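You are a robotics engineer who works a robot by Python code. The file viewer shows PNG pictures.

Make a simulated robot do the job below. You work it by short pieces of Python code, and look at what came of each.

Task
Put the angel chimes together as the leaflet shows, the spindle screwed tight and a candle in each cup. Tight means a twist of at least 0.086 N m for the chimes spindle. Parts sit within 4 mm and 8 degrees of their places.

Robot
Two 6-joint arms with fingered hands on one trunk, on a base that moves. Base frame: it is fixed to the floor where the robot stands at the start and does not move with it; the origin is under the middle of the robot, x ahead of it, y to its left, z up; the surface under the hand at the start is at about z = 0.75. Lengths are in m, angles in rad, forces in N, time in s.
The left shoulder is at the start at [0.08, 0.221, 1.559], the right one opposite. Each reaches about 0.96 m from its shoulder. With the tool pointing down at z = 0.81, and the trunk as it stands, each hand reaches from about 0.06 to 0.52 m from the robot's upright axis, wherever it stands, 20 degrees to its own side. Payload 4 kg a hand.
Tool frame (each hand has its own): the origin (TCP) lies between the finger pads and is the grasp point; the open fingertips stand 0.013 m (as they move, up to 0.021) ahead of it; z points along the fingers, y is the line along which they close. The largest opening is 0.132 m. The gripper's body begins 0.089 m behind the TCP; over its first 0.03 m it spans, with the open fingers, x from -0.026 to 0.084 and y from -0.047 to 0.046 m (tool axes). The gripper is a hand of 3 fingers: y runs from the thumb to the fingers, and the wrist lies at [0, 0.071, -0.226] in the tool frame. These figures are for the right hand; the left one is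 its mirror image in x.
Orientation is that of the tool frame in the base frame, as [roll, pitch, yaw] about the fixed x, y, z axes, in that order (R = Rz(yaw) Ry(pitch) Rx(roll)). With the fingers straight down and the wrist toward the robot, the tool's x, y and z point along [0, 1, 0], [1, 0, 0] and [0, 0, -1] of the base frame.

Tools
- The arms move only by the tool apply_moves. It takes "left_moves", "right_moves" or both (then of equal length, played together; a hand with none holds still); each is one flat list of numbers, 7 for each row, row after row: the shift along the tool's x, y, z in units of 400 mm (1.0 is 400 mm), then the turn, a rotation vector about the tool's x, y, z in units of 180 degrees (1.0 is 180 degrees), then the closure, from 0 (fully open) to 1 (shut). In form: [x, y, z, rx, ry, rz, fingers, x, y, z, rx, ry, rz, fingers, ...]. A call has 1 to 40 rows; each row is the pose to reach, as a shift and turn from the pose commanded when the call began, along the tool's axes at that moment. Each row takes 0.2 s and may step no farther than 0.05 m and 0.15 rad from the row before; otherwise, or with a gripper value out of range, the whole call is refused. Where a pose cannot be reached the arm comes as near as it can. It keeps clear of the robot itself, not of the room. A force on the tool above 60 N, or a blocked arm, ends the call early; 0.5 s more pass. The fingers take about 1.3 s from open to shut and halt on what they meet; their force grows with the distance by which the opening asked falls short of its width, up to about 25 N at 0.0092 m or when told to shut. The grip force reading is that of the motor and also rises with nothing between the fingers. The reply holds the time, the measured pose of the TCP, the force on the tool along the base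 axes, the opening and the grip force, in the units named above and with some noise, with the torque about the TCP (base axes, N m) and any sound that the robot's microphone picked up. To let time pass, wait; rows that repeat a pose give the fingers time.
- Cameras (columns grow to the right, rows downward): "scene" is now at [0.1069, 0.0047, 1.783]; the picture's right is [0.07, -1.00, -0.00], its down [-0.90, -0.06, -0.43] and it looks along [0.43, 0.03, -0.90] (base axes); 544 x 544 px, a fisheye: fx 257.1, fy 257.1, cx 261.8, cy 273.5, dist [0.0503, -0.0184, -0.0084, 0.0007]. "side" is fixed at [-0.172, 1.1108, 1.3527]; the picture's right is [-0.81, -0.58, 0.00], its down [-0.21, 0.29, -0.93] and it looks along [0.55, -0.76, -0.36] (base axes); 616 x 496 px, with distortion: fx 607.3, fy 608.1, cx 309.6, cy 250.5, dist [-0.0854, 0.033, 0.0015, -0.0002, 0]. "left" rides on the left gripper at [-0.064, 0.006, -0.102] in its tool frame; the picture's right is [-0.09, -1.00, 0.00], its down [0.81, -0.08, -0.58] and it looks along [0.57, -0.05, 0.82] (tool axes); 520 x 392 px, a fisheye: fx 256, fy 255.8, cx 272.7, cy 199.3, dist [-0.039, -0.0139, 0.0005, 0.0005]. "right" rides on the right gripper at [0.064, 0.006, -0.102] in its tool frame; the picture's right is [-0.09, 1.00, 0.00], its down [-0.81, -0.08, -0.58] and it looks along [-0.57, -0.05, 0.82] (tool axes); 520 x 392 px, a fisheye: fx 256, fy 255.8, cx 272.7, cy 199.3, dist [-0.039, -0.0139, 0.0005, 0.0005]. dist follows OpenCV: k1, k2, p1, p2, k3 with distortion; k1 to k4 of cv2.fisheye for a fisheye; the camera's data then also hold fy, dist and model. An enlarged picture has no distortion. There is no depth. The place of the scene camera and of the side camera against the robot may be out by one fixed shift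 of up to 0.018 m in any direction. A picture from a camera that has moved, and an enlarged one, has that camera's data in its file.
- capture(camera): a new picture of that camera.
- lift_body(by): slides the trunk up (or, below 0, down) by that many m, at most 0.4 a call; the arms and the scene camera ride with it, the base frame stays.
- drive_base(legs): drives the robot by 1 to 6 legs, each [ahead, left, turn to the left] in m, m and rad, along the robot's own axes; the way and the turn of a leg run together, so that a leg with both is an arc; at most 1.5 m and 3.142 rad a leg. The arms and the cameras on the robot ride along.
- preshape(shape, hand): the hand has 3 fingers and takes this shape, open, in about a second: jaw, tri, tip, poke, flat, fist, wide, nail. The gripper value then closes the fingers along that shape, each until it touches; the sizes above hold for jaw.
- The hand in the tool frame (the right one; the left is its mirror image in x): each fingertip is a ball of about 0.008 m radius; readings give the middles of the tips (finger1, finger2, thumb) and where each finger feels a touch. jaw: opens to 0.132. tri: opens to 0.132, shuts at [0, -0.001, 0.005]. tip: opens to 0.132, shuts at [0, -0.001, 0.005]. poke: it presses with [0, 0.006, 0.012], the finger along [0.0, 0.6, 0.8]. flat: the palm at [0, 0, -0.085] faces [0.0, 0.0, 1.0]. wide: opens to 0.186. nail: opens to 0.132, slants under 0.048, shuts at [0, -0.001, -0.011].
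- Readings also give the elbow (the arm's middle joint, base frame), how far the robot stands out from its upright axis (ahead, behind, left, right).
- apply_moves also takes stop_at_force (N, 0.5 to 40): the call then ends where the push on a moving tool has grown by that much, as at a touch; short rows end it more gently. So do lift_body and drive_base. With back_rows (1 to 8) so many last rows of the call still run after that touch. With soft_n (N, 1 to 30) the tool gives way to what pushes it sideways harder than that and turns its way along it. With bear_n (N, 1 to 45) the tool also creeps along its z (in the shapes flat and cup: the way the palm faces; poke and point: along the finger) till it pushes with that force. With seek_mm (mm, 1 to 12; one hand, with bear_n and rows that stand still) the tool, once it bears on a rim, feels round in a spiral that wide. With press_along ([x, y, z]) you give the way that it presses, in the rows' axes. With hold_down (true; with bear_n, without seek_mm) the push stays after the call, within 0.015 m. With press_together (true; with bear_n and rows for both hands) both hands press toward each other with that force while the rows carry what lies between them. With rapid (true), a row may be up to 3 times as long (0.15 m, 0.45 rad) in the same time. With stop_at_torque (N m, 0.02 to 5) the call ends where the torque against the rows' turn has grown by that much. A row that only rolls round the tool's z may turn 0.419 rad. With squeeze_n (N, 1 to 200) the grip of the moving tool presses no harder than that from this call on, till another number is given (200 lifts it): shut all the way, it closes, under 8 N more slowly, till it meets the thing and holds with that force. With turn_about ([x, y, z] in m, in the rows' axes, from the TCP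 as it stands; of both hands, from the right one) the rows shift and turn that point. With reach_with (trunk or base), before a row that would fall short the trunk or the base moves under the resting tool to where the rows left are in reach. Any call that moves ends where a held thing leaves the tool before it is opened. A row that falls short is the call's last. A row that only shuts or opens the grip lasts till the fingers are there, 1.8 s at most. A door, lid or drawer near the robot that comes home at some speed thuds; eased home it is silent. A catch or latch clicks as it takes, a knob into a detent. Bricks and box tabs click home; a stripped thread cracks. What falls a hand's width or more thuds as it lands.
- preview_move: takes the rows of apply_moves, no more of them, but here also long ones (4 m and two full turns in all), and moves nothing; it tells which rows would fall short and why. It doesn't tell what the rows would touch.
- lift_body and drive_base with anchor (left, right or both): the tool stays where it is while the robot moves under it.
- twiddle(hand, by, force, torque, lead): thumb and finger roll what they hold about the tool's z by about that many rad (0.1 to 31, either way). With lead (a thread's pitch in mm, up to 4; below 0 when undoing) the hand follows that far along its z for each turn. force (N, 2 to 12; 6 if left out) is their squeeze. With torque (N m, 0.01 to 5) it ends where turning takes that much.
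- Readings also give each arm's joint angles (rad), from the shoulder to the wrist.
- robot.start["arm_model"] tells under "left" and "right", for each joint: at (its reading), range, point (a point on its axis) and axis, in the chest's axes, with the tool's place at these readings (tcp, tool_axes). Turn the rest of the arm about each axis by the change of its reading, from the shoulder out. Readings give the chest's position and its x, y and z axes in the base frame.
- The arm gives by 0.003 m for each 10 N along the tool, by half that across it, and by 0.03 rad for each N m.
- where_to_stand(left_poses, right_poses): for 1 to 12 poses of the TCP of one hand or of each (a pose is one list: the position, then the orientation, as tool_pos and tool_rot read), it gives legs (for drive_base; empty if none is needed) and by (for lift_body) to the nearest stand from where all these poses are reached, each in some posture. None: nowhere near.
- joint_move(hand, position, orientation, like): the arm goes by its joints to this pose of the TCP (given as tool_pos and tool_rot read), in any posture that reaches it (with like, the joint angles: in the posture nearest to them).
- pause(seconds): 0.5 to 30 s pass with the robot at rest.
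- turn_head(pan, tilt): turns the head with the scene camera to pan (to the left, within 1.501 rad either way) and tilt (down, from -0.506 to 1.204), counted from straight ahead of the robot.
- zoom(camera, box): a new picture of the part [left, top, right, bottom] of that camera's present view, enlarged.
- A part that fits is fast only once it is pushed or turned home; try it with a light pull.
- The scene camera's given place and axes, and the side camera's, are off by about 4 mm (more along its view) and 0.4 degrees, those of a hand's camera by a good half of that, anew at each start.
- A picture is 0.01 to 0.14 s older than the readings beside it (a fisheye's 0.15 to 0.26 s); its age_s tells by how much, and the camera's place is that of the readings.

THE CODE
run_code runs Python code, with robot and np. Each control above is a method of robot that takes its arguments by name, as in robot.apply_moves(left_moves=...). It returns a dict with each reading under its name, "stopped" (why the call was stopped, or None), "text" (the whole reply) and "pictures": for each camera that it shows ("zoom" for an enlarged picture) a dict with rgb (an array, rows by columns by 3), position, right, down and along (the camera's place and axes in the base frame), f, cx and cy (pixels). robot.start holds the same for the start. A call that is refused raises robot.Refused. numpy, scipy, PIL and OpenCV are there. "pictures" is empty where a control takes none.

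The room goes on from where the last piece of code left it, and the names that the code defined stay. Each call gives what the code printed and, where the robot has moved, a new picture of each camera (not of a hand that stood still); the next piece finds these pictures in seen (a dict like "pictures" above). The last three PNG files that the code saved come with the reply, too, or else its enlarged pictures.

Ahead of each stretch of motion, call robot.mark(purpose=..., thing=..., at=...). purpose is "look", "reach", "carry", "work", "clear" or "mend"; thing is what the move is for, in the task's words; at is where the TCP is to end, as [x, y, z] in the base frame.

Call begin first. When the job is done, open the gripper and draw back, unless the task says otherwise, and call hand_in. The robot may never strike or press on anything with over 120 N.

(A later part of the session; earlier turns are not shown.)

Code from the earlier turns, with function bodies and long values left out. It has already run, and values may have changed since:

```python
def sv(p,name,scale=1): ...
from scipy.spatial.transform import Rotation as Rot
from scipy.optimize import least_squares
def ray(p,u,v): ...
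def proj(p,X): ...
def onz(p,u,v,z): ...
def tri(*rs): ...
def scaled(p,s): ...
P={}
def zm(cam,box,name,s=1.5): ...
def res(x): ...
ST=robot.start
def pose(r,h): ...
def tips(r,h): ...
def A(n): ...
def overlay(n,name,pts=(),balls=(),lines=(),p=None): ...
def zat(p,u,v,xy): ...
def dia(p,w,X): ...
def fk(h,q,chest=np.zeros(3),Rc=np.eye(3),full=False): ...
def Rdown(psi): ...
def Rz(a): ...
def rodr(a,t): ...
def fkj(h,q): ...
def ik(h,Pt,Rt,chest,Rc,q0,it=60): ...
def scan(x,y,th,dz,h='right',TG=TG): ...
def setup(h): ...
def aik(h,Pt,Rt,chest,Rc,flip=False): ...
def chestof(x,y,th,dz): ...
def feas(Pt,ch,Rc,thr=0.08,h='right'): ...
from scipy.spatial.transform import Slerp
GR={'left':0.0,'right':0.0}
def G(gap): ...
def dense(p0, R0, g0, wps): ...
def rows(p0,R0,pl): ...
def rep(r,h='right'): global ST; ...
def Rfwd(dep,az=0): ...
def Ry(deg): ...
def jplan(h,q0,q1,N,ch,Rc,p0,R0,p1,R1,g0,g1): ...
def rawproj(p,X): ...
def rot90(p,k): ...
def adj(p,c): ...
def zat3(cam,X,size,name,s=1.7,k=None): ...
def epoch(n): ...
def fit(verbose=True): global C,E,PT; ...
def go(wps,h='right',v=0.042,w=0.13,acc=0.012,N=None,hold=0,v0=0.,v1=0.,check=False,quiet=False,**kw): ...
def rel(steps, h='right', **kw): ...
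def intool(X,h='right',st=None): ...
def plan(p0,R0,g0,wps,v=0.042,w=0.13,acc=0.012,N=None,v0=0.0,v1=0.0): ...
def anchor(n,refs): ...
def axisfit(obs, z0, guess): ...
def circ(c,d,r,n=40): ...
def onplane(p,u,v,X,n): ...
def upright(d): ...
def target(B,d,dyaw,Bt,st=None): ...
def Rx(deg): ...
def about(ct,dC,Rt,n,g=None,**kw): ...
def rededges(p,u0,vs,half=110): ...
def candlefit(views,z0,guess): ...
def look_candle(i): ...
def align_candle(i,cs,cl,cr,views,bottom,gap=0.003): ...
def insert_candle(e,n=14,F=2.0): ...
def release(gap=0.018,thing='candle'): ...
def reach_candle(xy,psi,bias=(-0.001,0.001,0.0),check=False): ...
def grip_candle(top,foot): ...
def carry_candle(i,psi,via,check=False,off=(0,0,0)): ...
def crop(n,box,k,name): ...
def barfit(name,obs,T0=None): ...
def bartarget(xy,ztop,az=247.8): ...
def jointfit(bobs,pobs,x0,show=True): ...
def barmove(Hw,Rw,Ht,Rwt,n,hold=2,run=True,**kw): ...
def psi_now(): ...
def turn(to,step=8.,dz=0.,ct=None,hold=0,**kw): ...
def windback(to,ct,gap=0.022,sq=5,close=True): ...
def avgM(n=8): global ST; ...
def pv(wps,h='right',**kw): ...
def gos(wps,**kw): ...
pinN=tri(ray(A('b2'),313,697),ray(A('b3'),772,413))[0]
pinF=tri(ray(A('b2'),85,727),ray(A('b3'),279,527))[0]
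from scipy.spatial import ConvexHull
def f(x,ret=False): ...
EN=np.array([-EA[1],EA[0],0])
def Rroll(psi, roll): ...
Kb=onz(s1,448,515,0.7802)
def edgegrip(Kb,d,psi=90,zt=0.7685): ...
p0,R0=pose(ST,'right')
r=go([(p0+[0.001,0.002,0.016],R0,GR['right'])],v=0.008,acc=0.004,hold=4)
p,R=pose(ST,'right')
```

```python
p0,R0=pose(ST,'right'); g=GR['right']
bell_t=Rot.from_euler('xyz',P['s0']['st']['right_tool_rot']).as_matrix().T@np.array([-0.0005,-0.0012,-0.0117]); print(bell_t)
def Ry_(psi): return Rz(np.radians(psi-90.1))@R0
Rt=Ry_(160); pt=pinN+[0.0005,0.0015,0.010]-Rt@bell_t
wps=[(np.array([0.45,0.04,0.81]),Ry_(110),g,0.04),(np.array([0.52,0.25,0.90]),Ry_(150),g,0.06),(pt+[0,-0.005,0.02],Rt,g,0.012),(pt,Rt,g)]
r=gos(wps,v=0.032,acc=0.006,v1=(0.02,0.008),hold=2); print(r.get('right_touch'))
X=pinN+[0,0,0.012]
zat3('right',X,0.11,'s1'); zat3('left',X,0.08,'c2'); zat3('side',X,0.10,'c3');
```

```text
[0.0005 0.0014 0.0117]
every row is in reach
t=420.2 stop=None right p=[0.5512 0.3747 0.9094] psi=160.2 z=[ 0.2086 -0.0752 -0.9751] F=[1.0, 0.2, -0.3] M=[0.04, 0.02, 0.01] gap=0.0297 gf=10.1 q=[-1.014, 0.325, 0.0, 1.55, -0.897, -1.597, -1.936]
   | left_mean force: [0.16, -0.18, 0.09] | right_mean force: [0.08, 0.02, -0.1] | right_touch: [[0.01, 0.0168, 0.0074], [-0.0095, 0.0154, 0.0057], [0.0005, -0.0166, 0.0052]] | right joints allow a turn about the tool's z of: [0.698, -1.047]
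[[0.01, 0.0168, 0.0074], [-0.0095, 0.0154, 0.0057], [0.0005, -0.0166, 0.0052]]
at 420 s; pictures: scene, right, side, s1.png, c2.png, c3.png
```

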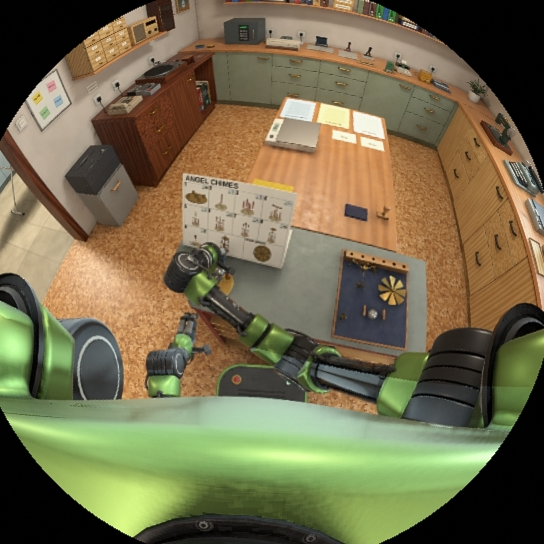

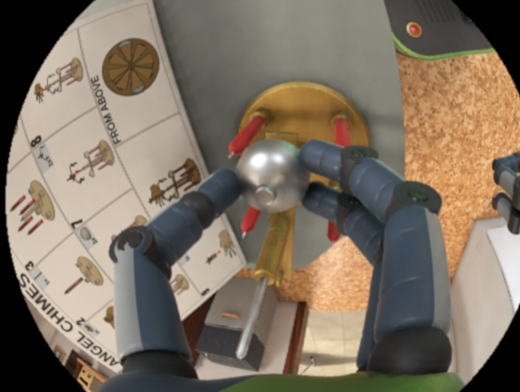

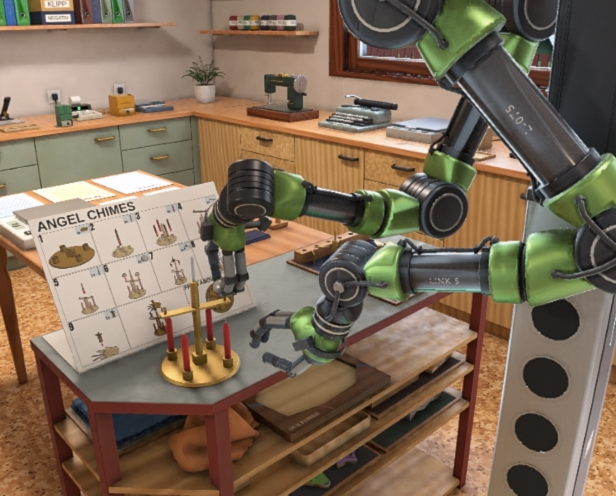

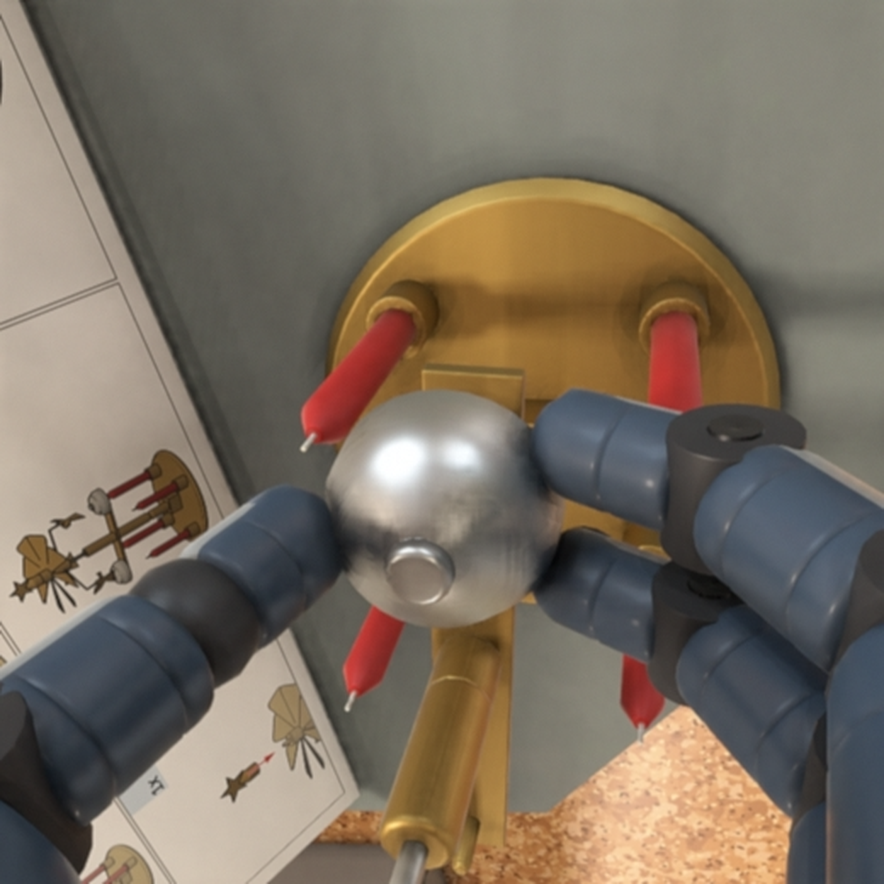

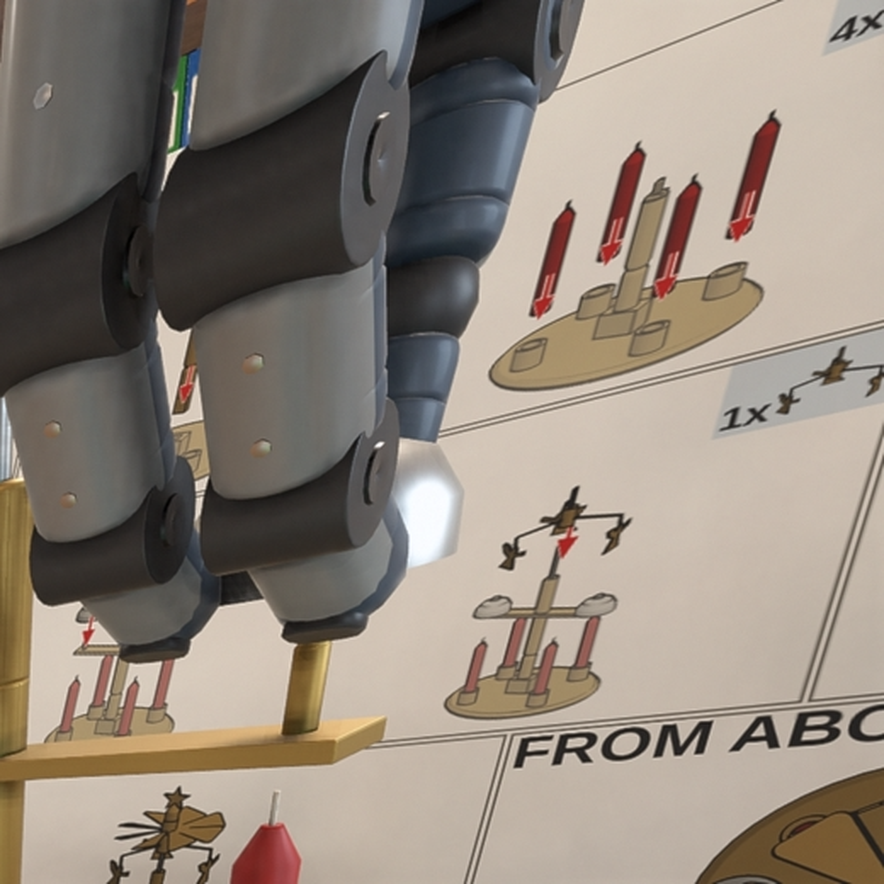

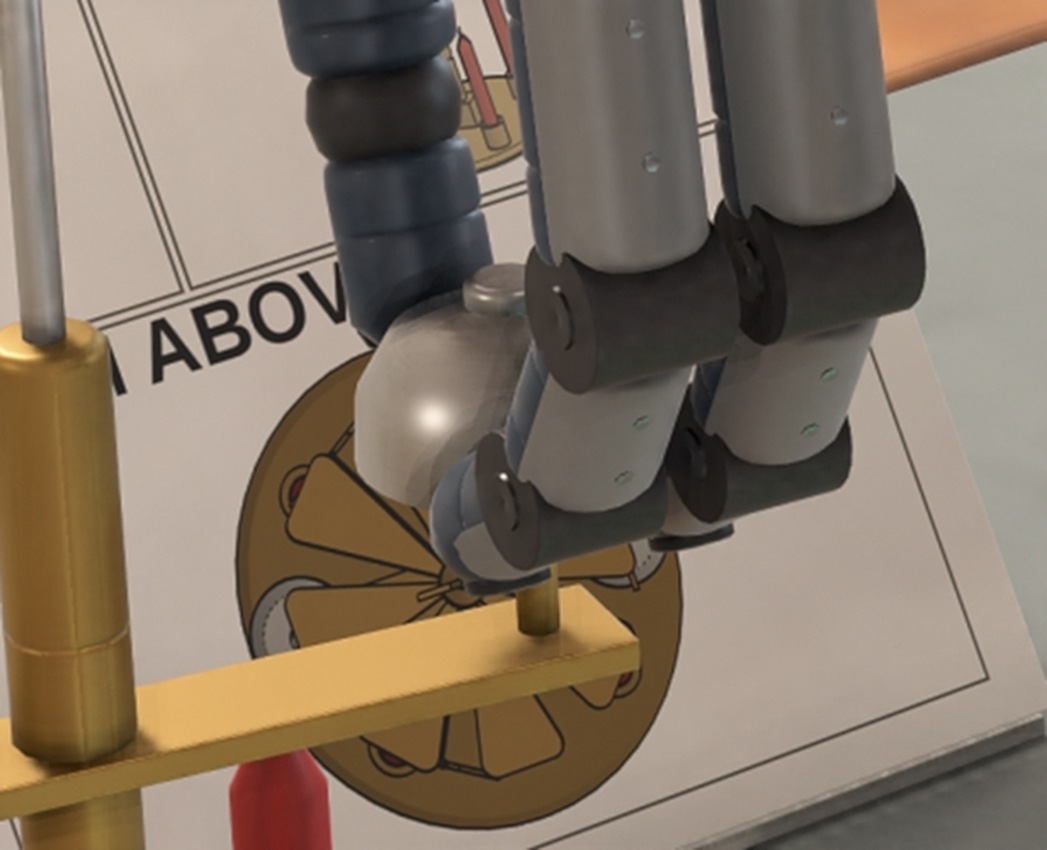

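```python
bdir=(pinN-pinF); bdir[2]=0; bdir/=np.linalg.norm(bdir)
PB=tri(ray(A('c2'),301,729),ray(A('c3'),539,627)); print('pin base',PB, pinN-[0,0,0.015])
PB=PB[0]
c2=anchor('c2',[(PB,301,729)]); c3=anchor('c3',[(PB,539,627)]); s1=anchor('s1',[(PB+bdir*0.010,473.5,375)])
K=tri(ray(c3,497,280),ray(s1,418,577)); print('knob',K,K[0]-PB)
def bellfit(obs,knobs,x0):
    # obs: (cam,[silhouette px]) ; knobs: (cam,u,v); x: rim centre, tilt
    def f(x):
        d=np.array([x[3],x[4],1.]); d/=np.linalg.norm(d); out=[]
        for p,S_ in obs:
            pts=np.vstack([proj(p,circ(x[:3]+d*z,d,r,90)) for r,z in ((0.01792,0),(0.01748,0.00734),(0.01375,0.01417),(0.005,0.018))]); h=ConvexHull(pts)
            sc=np.linalg.norm(x[:3]-p['position'])/p['f']*1000
            out+=list((np.array(S_)@h.equations[:,:2].T+h.equations[:,2]).max(1)*sc)
        for p,u,v in knobs:
            sc=np.linalg.norm(x[:3]-p['position'])/p['f']*1000; out+=list((np.array(proj(p,x[:3]+d*0.0211))-[u,v])*sc)
        return np.r_[out,x[3:]*3]
    s=least_squares(f,np.r_[x0,0,0],x_scale=[.001,.001,.001,.03,.03]); print('res',np.round(s.fun,2)); d=np.r_[s.x[3:],1]; return s.x[:3],d/np.linalg.norm(d)
Bc,Bd=bellfit([(c2,[(462,492),(458,545),(441,444),(430,562)]),(c3,[(356,400),(356,450),(380,350),(385,495),(420,304)]),(s1,[(442,390),(380,408),(500,405),(345,455),(380,600),(440,626),(500,610)])],[(c3,497,280),(s1,418,577)],K[0]-[0,0,0.021])
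print(Bc,Bd,'offset from pin top',Bc-(PB+[0,0,0.015]),intool(Bc))
```

```text
pin base (array([0.5498, 0.3717, 0.875 ]), [np.float64(0.2), np.float64(0.2)]) [0.5504 0.3715 0.8734]
c2 anchor mm 0.17
c3 anchor mm 0.17
s1 anchor mm 2.46
knob (array([0.5504, 0.3741, 0.9197]), [np.float64(0.5), np.float64(0.5)]) [0.0007 0.0024 0.0447]
res [-0.73 -0.26  0.66  0.22  0.13  0.04  0.16 -0.02  0.77  0.8   0.49  0.79 -0.13 -0.84 -0.04 -0.09  0.85  0.59 -0.05 -0.03 -0.03 -0.01]
[0.5503 0.3739 0.8983] [-0.0108 -0.0038  0.9999] offset from pin top [0.0006 0.0023 0.0083] [0.001  0.003  0.0107]
at 420 s; pictures: none, as the robot has not moved
```

```python
g=GR['right']
r=rel([(-0.0003,-0.001,-0.002,0,g),(-0.0005,-0.0018,-0.004,0,g)]+[(-0.0005,-0.0018,-0.005,0,g)]*3,stop_at_force=2)
zat3('right',X,0.11,'s1'); zat3('left',X,0.08,'c2'); zat3('side',X,0.10,'c3');
```

```text
t=421.3 stop=None right p=[0.5487 0.3723 0.9053] psi=160.2 z=[ 0.2086 -0.0752 -0.9751] F=[0.7, -0.5, -0.6] M=[0.0, -0.04, 0.0] gap=0.0297 gf=9.5 q=[-1.016, 0.316, 0.0, 1.548, -0.897, -1.59, -1.925]
   | left_mean force: [0.25, 0.5, 0.33] | right_mean force: [0.04, 0.17, -0.45] | right_touch: [[0.0092, 0.0156, 0.0065], [-0.0097, 0.0156, 0.0062], [-0.0001, -0.0169, 0.0054]] | right joints allow a turn about the tool's z of: [0.698, -1.047]
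at 421 s; pictures: scene, right, side, s1.png, c2.png, c3.png
```

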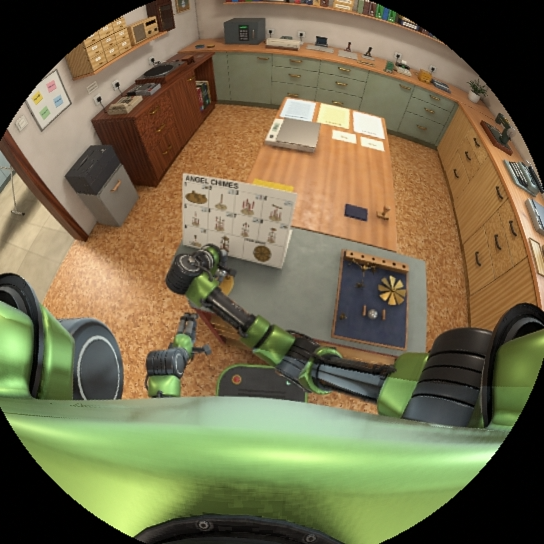

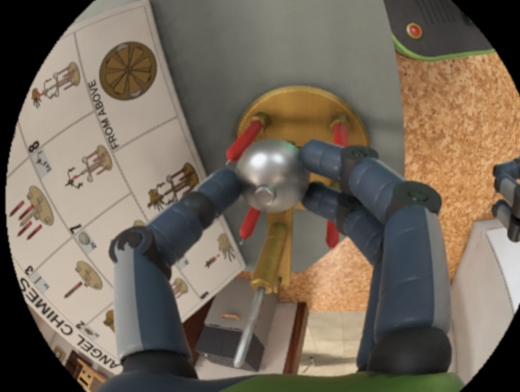

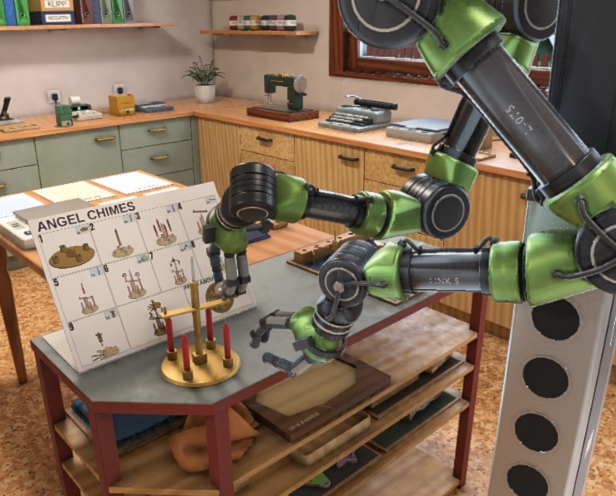

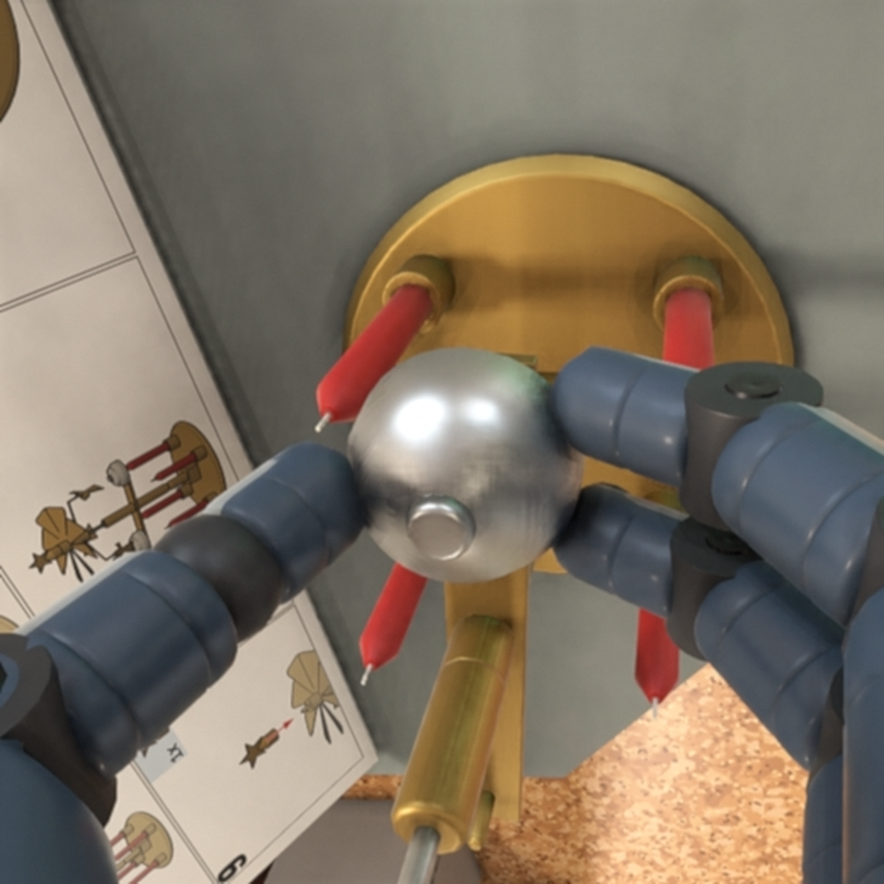

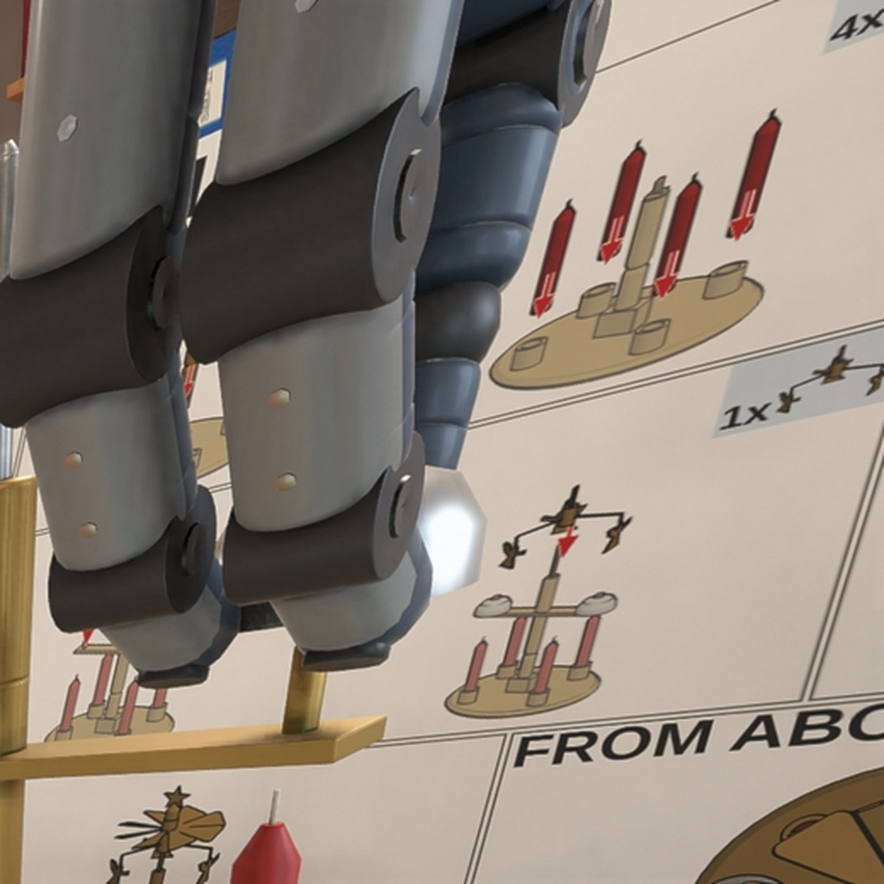

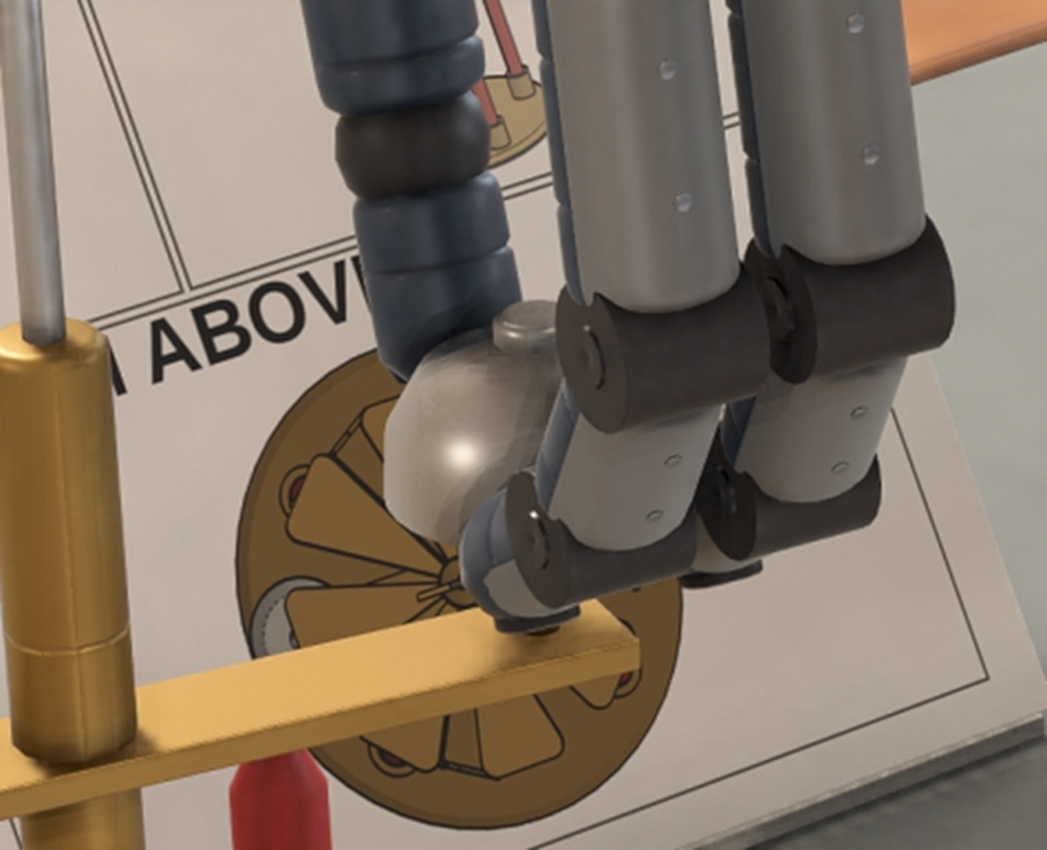

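```python
print(ST['text'])
pB=zat3('left',np.array([0.549,0.372,0.893]),0.075,'d1')
pS=zat3('side',np.array([0.549,0.372,0.893]),0.12,'d2')
print(P['d1']['rgb'].shape,P['d2']['rgb'].shape)
```

```text
time: 421.3
left_tool_pos: [0.3926, 0.4456, 0.8599]
left_tool_rot: [2.092, 0.001, 1.576]
left_ft_force: [0.0, -0.1, 0.0]
left_mean force: [0.25, 0.5, 0.33]
left_moment: [-0.04, 0.0, -0.02]
left_finger_gap: 0.0121
left_gripper_force: 0.1
left_shape: jaw
left_fingertips: [[-0.0114, 0.0148, 0.0055], [0.0115, 0.0149, 0.0051], [-0.0002, -0.0169, 0.0037]]
left_joint angles: [0.173, -0.918, 0.0, 2.307, 0.07, -1.044, -0.199]
left_elbow: [-0.0897, 0.385, 1.1349]
right_tool_pos: [0.5487, 0.3723, 0.9053]
right_tool_rot: [-2.918, 0.0, -1.917]
right_ft_force: [0.7, -0.5, -0.6]
right_mean force: [0.04, 0.17, -0.45]
right_moment: [0.0, -0.04, 0.0]
right_finger_gap: 0.0297
right_gripper_force: 9.5
right_shape: tip
right_fingertips: [[0.0126, 0.0223, 0.0049], [-0.0121, 0.0214, 0.0052], [-0.0002, -0.0229, 0.003]]
right_touch: [[0.0092, 0.0156, 0.0065], [-0.0097, 0.0156, 0.0062], [-0.0001, -0.0169, 0.0054]]
right_joint angles: [-1.016, 0.316, 0.0, 1.548, -0.897, -1.59, -1.925]
right_elbow: [0.2588, 0.1235, 1.05]
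right joints allow a turn about the tool's z of: [0.698, -1.047]
trunk travel left (down, up): [-0.644, 0.196]
robot x, y, heading: [0.0957, 0.2123, 0.007]
stands out: [0.507, 0.29, 0.305, 0.318]
chest position: [0.099, 0.2145, 1.3922]
chest axes: [[1.0, 0.0059, -0.0005], [-0.0059, 1.0, -0.0009], [0.0005, 0.0009, 1.0]]
head pan, tilt: [0.068, 1.117]
(884, 884, 3) (850, 1047, 3)
at 421 s; pictures: d1.png, d2.png
```

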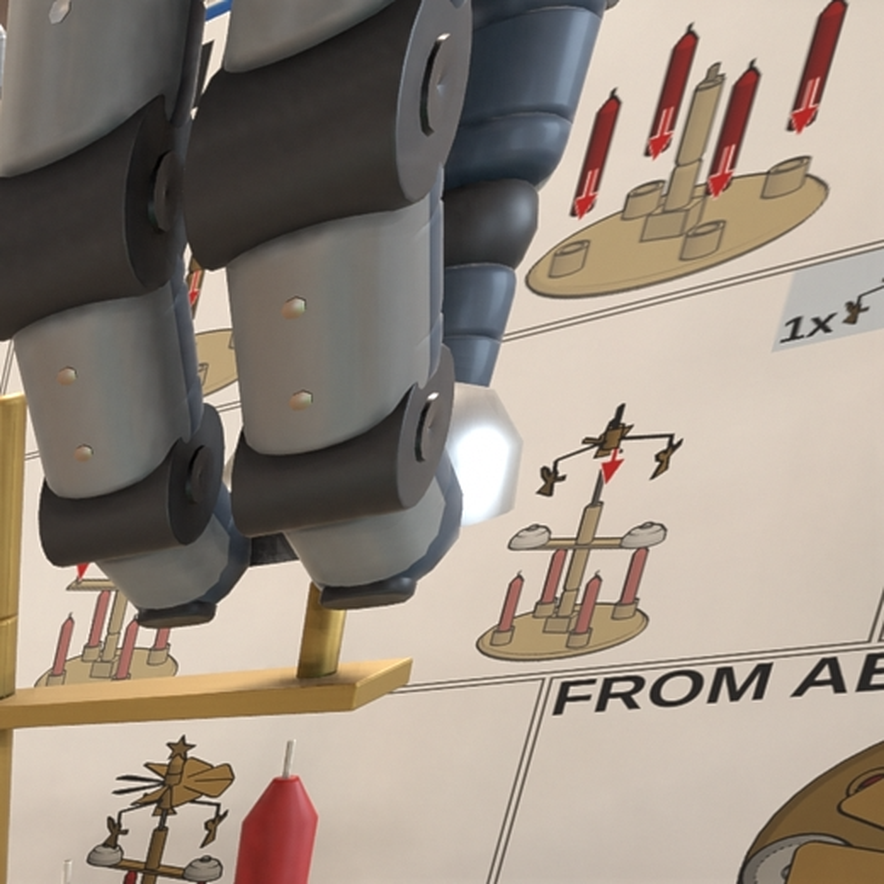

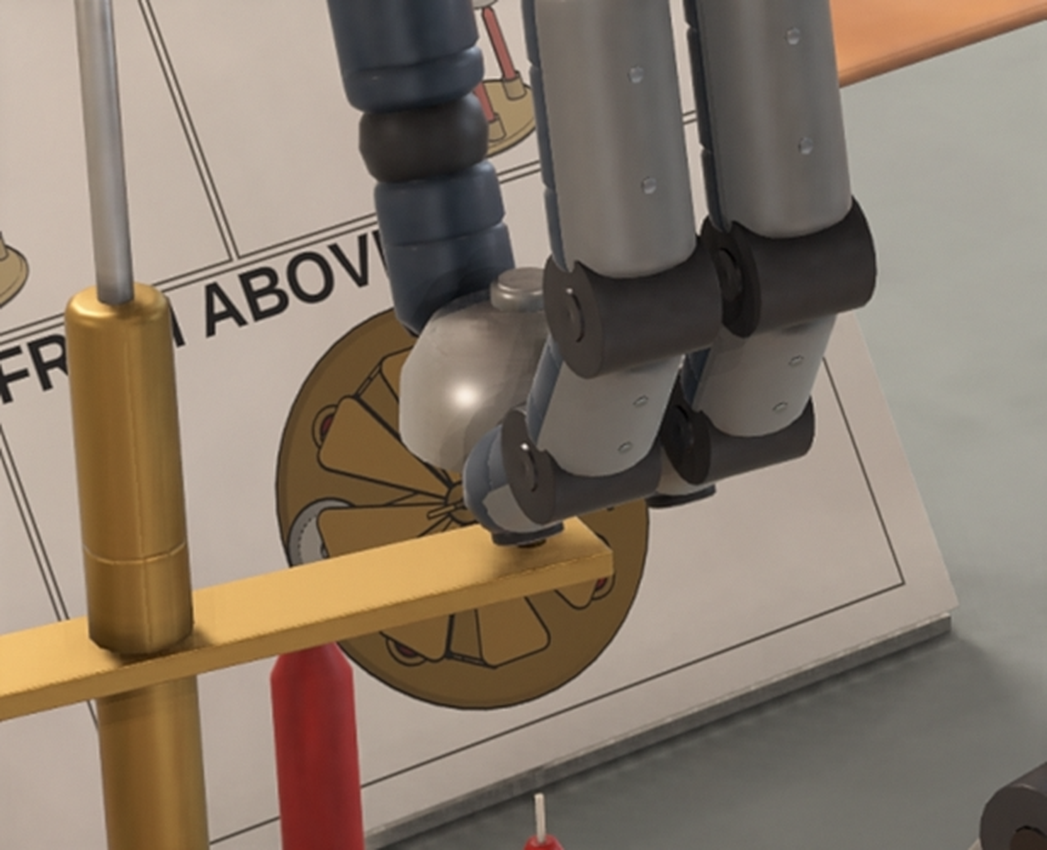

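```python
a1=anchor('d1',[(PB,318,675)]); a2=anchor('d2',[(PB,531,539)])
Bc,dB=bellfit([(a1,[(521,448),(515,510),(494,393),(225,470)]),(a2,[(400,400),(402,430),(405,368),(434,312)])],[(a2,520,280)],np.array([0.549,0.372,0.893]))
print(Bc,dB,(Bc-pinN)*1000)
L=[circ(Bc+dB*z,dB,r) for r,z in ((0.01792,0),(0.01748,0.00734),(0.01375,0.01417),(0.005,0.0211))]
overlay('d1','o1',pts=[pinN,PB,Bc],lines=L,p=a1); overlay('d2','o2',pts=[pinN,PB,Bc],lines=L,p=a2)
```

```text
d1 anchor mm 0.23
d2 anchor mm 0.22
res [ 0.08  0.8   0.28  0.71  0.24  0.07 -0.15  0.18  0.12 -0.42  0.07  0.01]
[0.5487 0.3713 0.8941] [0.0247 0.0022 0.9997] [-1.7743 -0.1902  5.6737]
at 421 s; pictures: o1.png, o2.png
```

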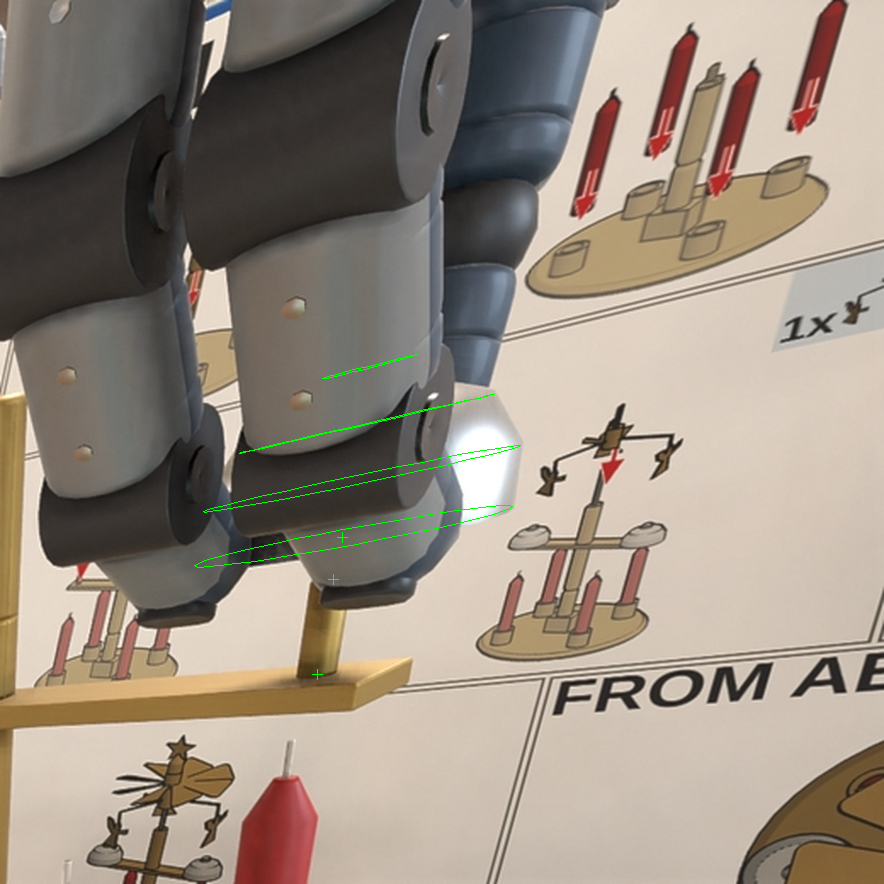

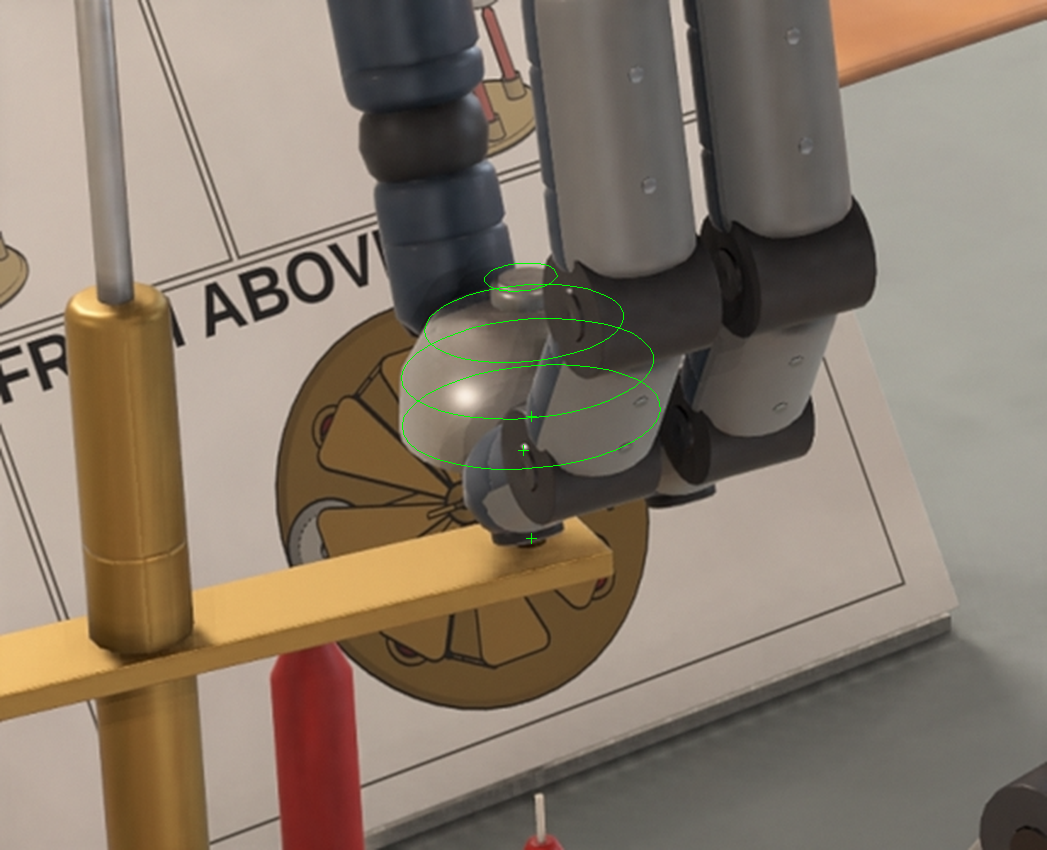

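```python
robot.mark(purpose='carry',thing='bell',at=[0.550,0.3724,0.886])
g=GR['right']
st=[(0.0013,0.0001,-0.001,0,g)]+[(0.0013,0.0001,-0.001-0.0017*i,0,g) for i in range(1,13)]
r=rel(st,stop_at_force=2)
print(r.get('right_touch'),r['right_fingertips'])
zat3('left',np.array([0.549,0.372,0.886]),0.075,'d1'); zat3('side',np.array([0.549,0.372,0.886]),0.12,'d2')
```

```text
t=424.2 stop=None right p=[0.5507 0.3718 0.8853] psi=160.2 z=[ 0.2086 -0.0752 -0.9751] F=[-0.2, -0.5, 1.7] M=[-0.01, 0.0, 0.01] gap=0.0297 gf=10.2 q=[-1.011, 0.311, 0.0, 1.499, -0.895, -1.553, -1.885]
   | right_touch: [[0.0102, 0.0162, 0.0063], [-0.0083, 0.0157, 0.0062], [0.0005, -0.0173, 0.0041]] | right joints allow a turn about the tool's z of: [0.698, -1.047]
[[0.0102, 0.0162, 0.0063], [-0.0083, 0.0157, 0.0062], [0.0005, -0.0173, 0.0041]] [[0.0126, 0.0223, 0.0049], [-0.0121, 0.0214, 0.0052], [-0.0002, -0.0229, 0.003]]
at 424 s; pictures: scene, right, side, d1.png, d2.png
```

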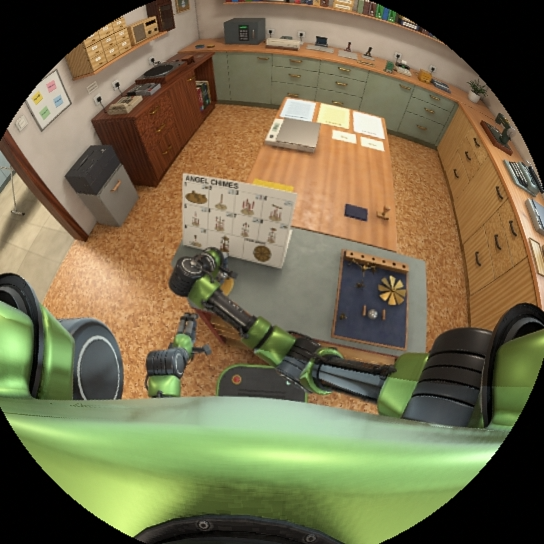

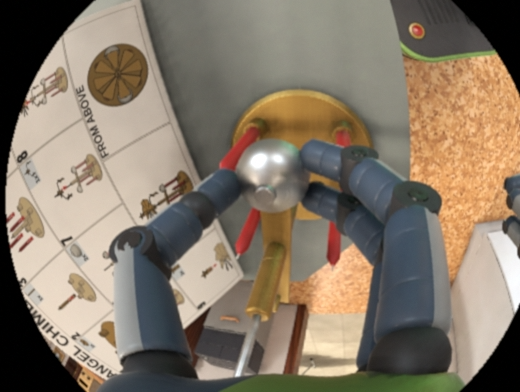

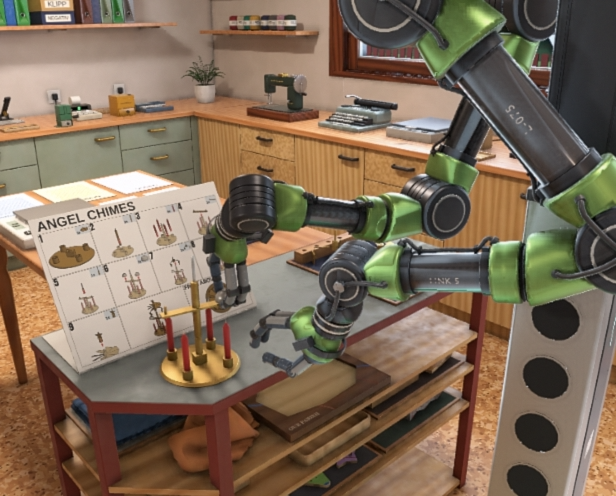

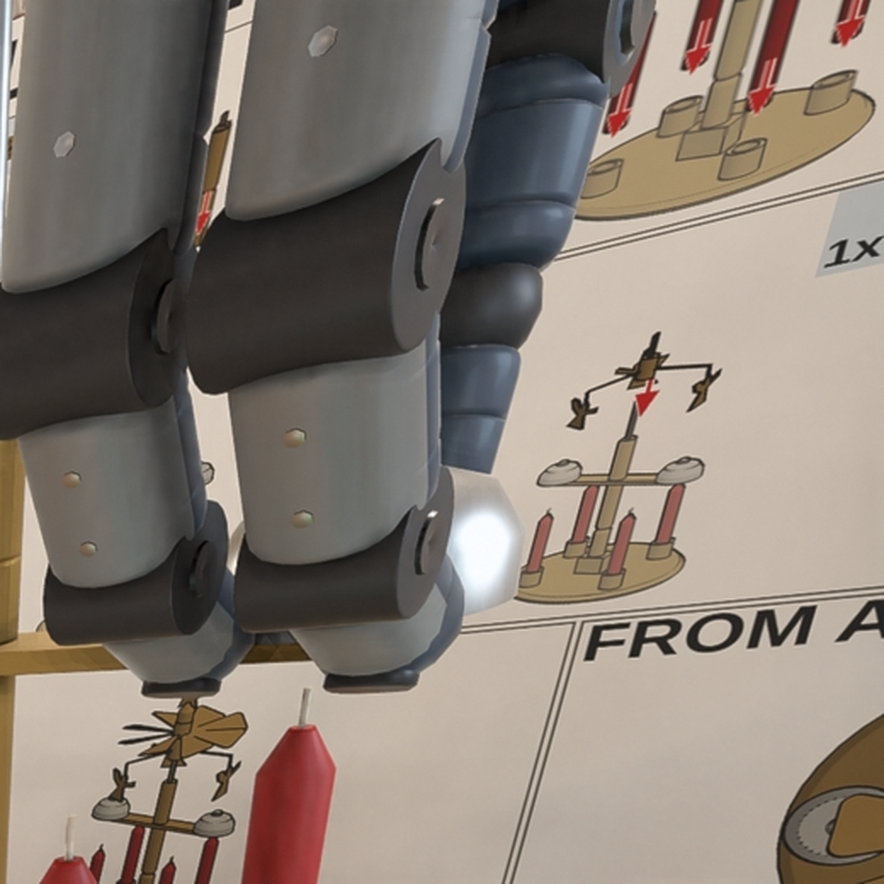

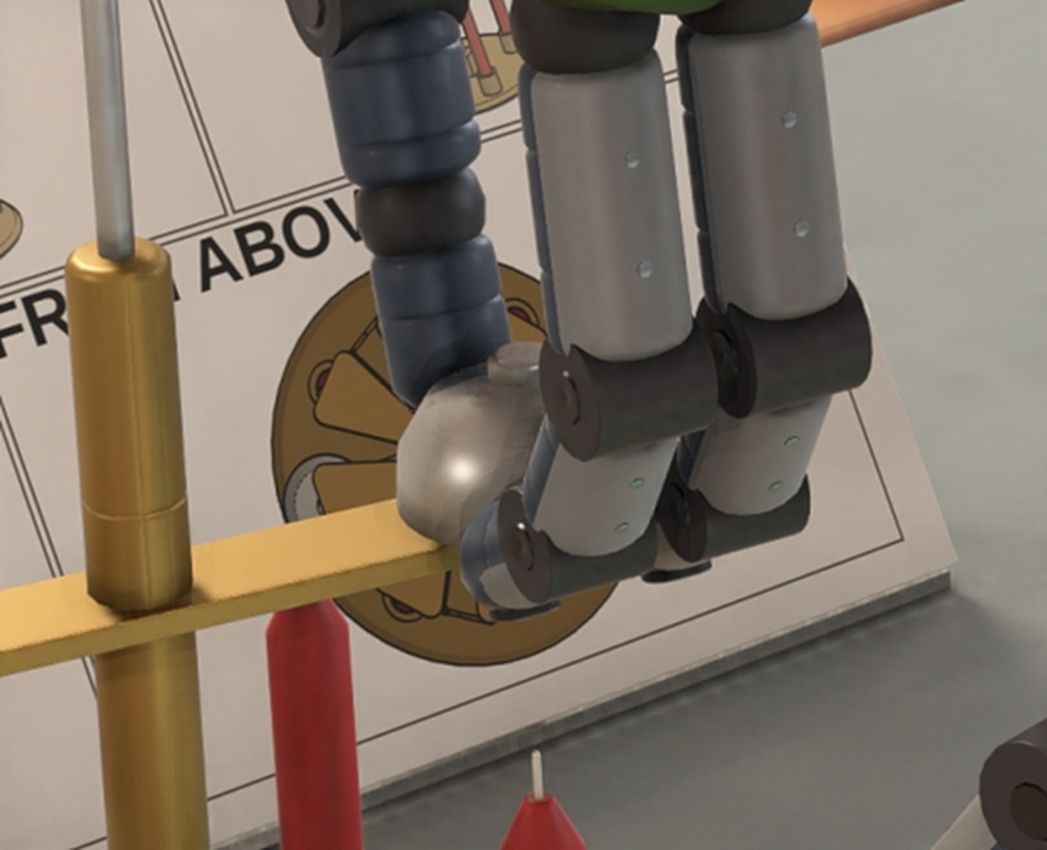

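```python
ok=release(0.043,'bell'); print(ok, ST.get('right_touch'), ST['right_fingertips'])
zat3('left',np.array([0.549,0.372,0.886]),0.075,'d1'); zat3('side',np.array([0.549,0.372,0.886]),0.12,'d2')
import linecache
print(go.__code__.co_filename, edgegrip.__code__.co_filename)
```

```text
t=425.5 stop=None right p=[0.5506 0.3717 0.8835] psi=160.2 z=[ 0.2086 -0.0752 -0.9751] F=[0.6, -0.4, 0.0] M=[0.01, -0.01, -0.02] gap=0.0433 gf=0.1 q=[-1.012, 0.309, 0.0, 1.496, -0.895, -1.552, -1.883]
   | left_mean force: [0.07, -0.07, -0.11] | right_mean force: [-0.32, -0.32, 0.87] | right joints allow a turn about the tool's z of: [0.698, -1.047]
True None [[0.0116, 0.0299, 0.0056], [-0.0119, 0.0295, 0.0054], [0.0001, -0.0296, 0.0037]]
code26 code162
at 425 s; pictures: scene, right, side, d1.png, d2.png
```

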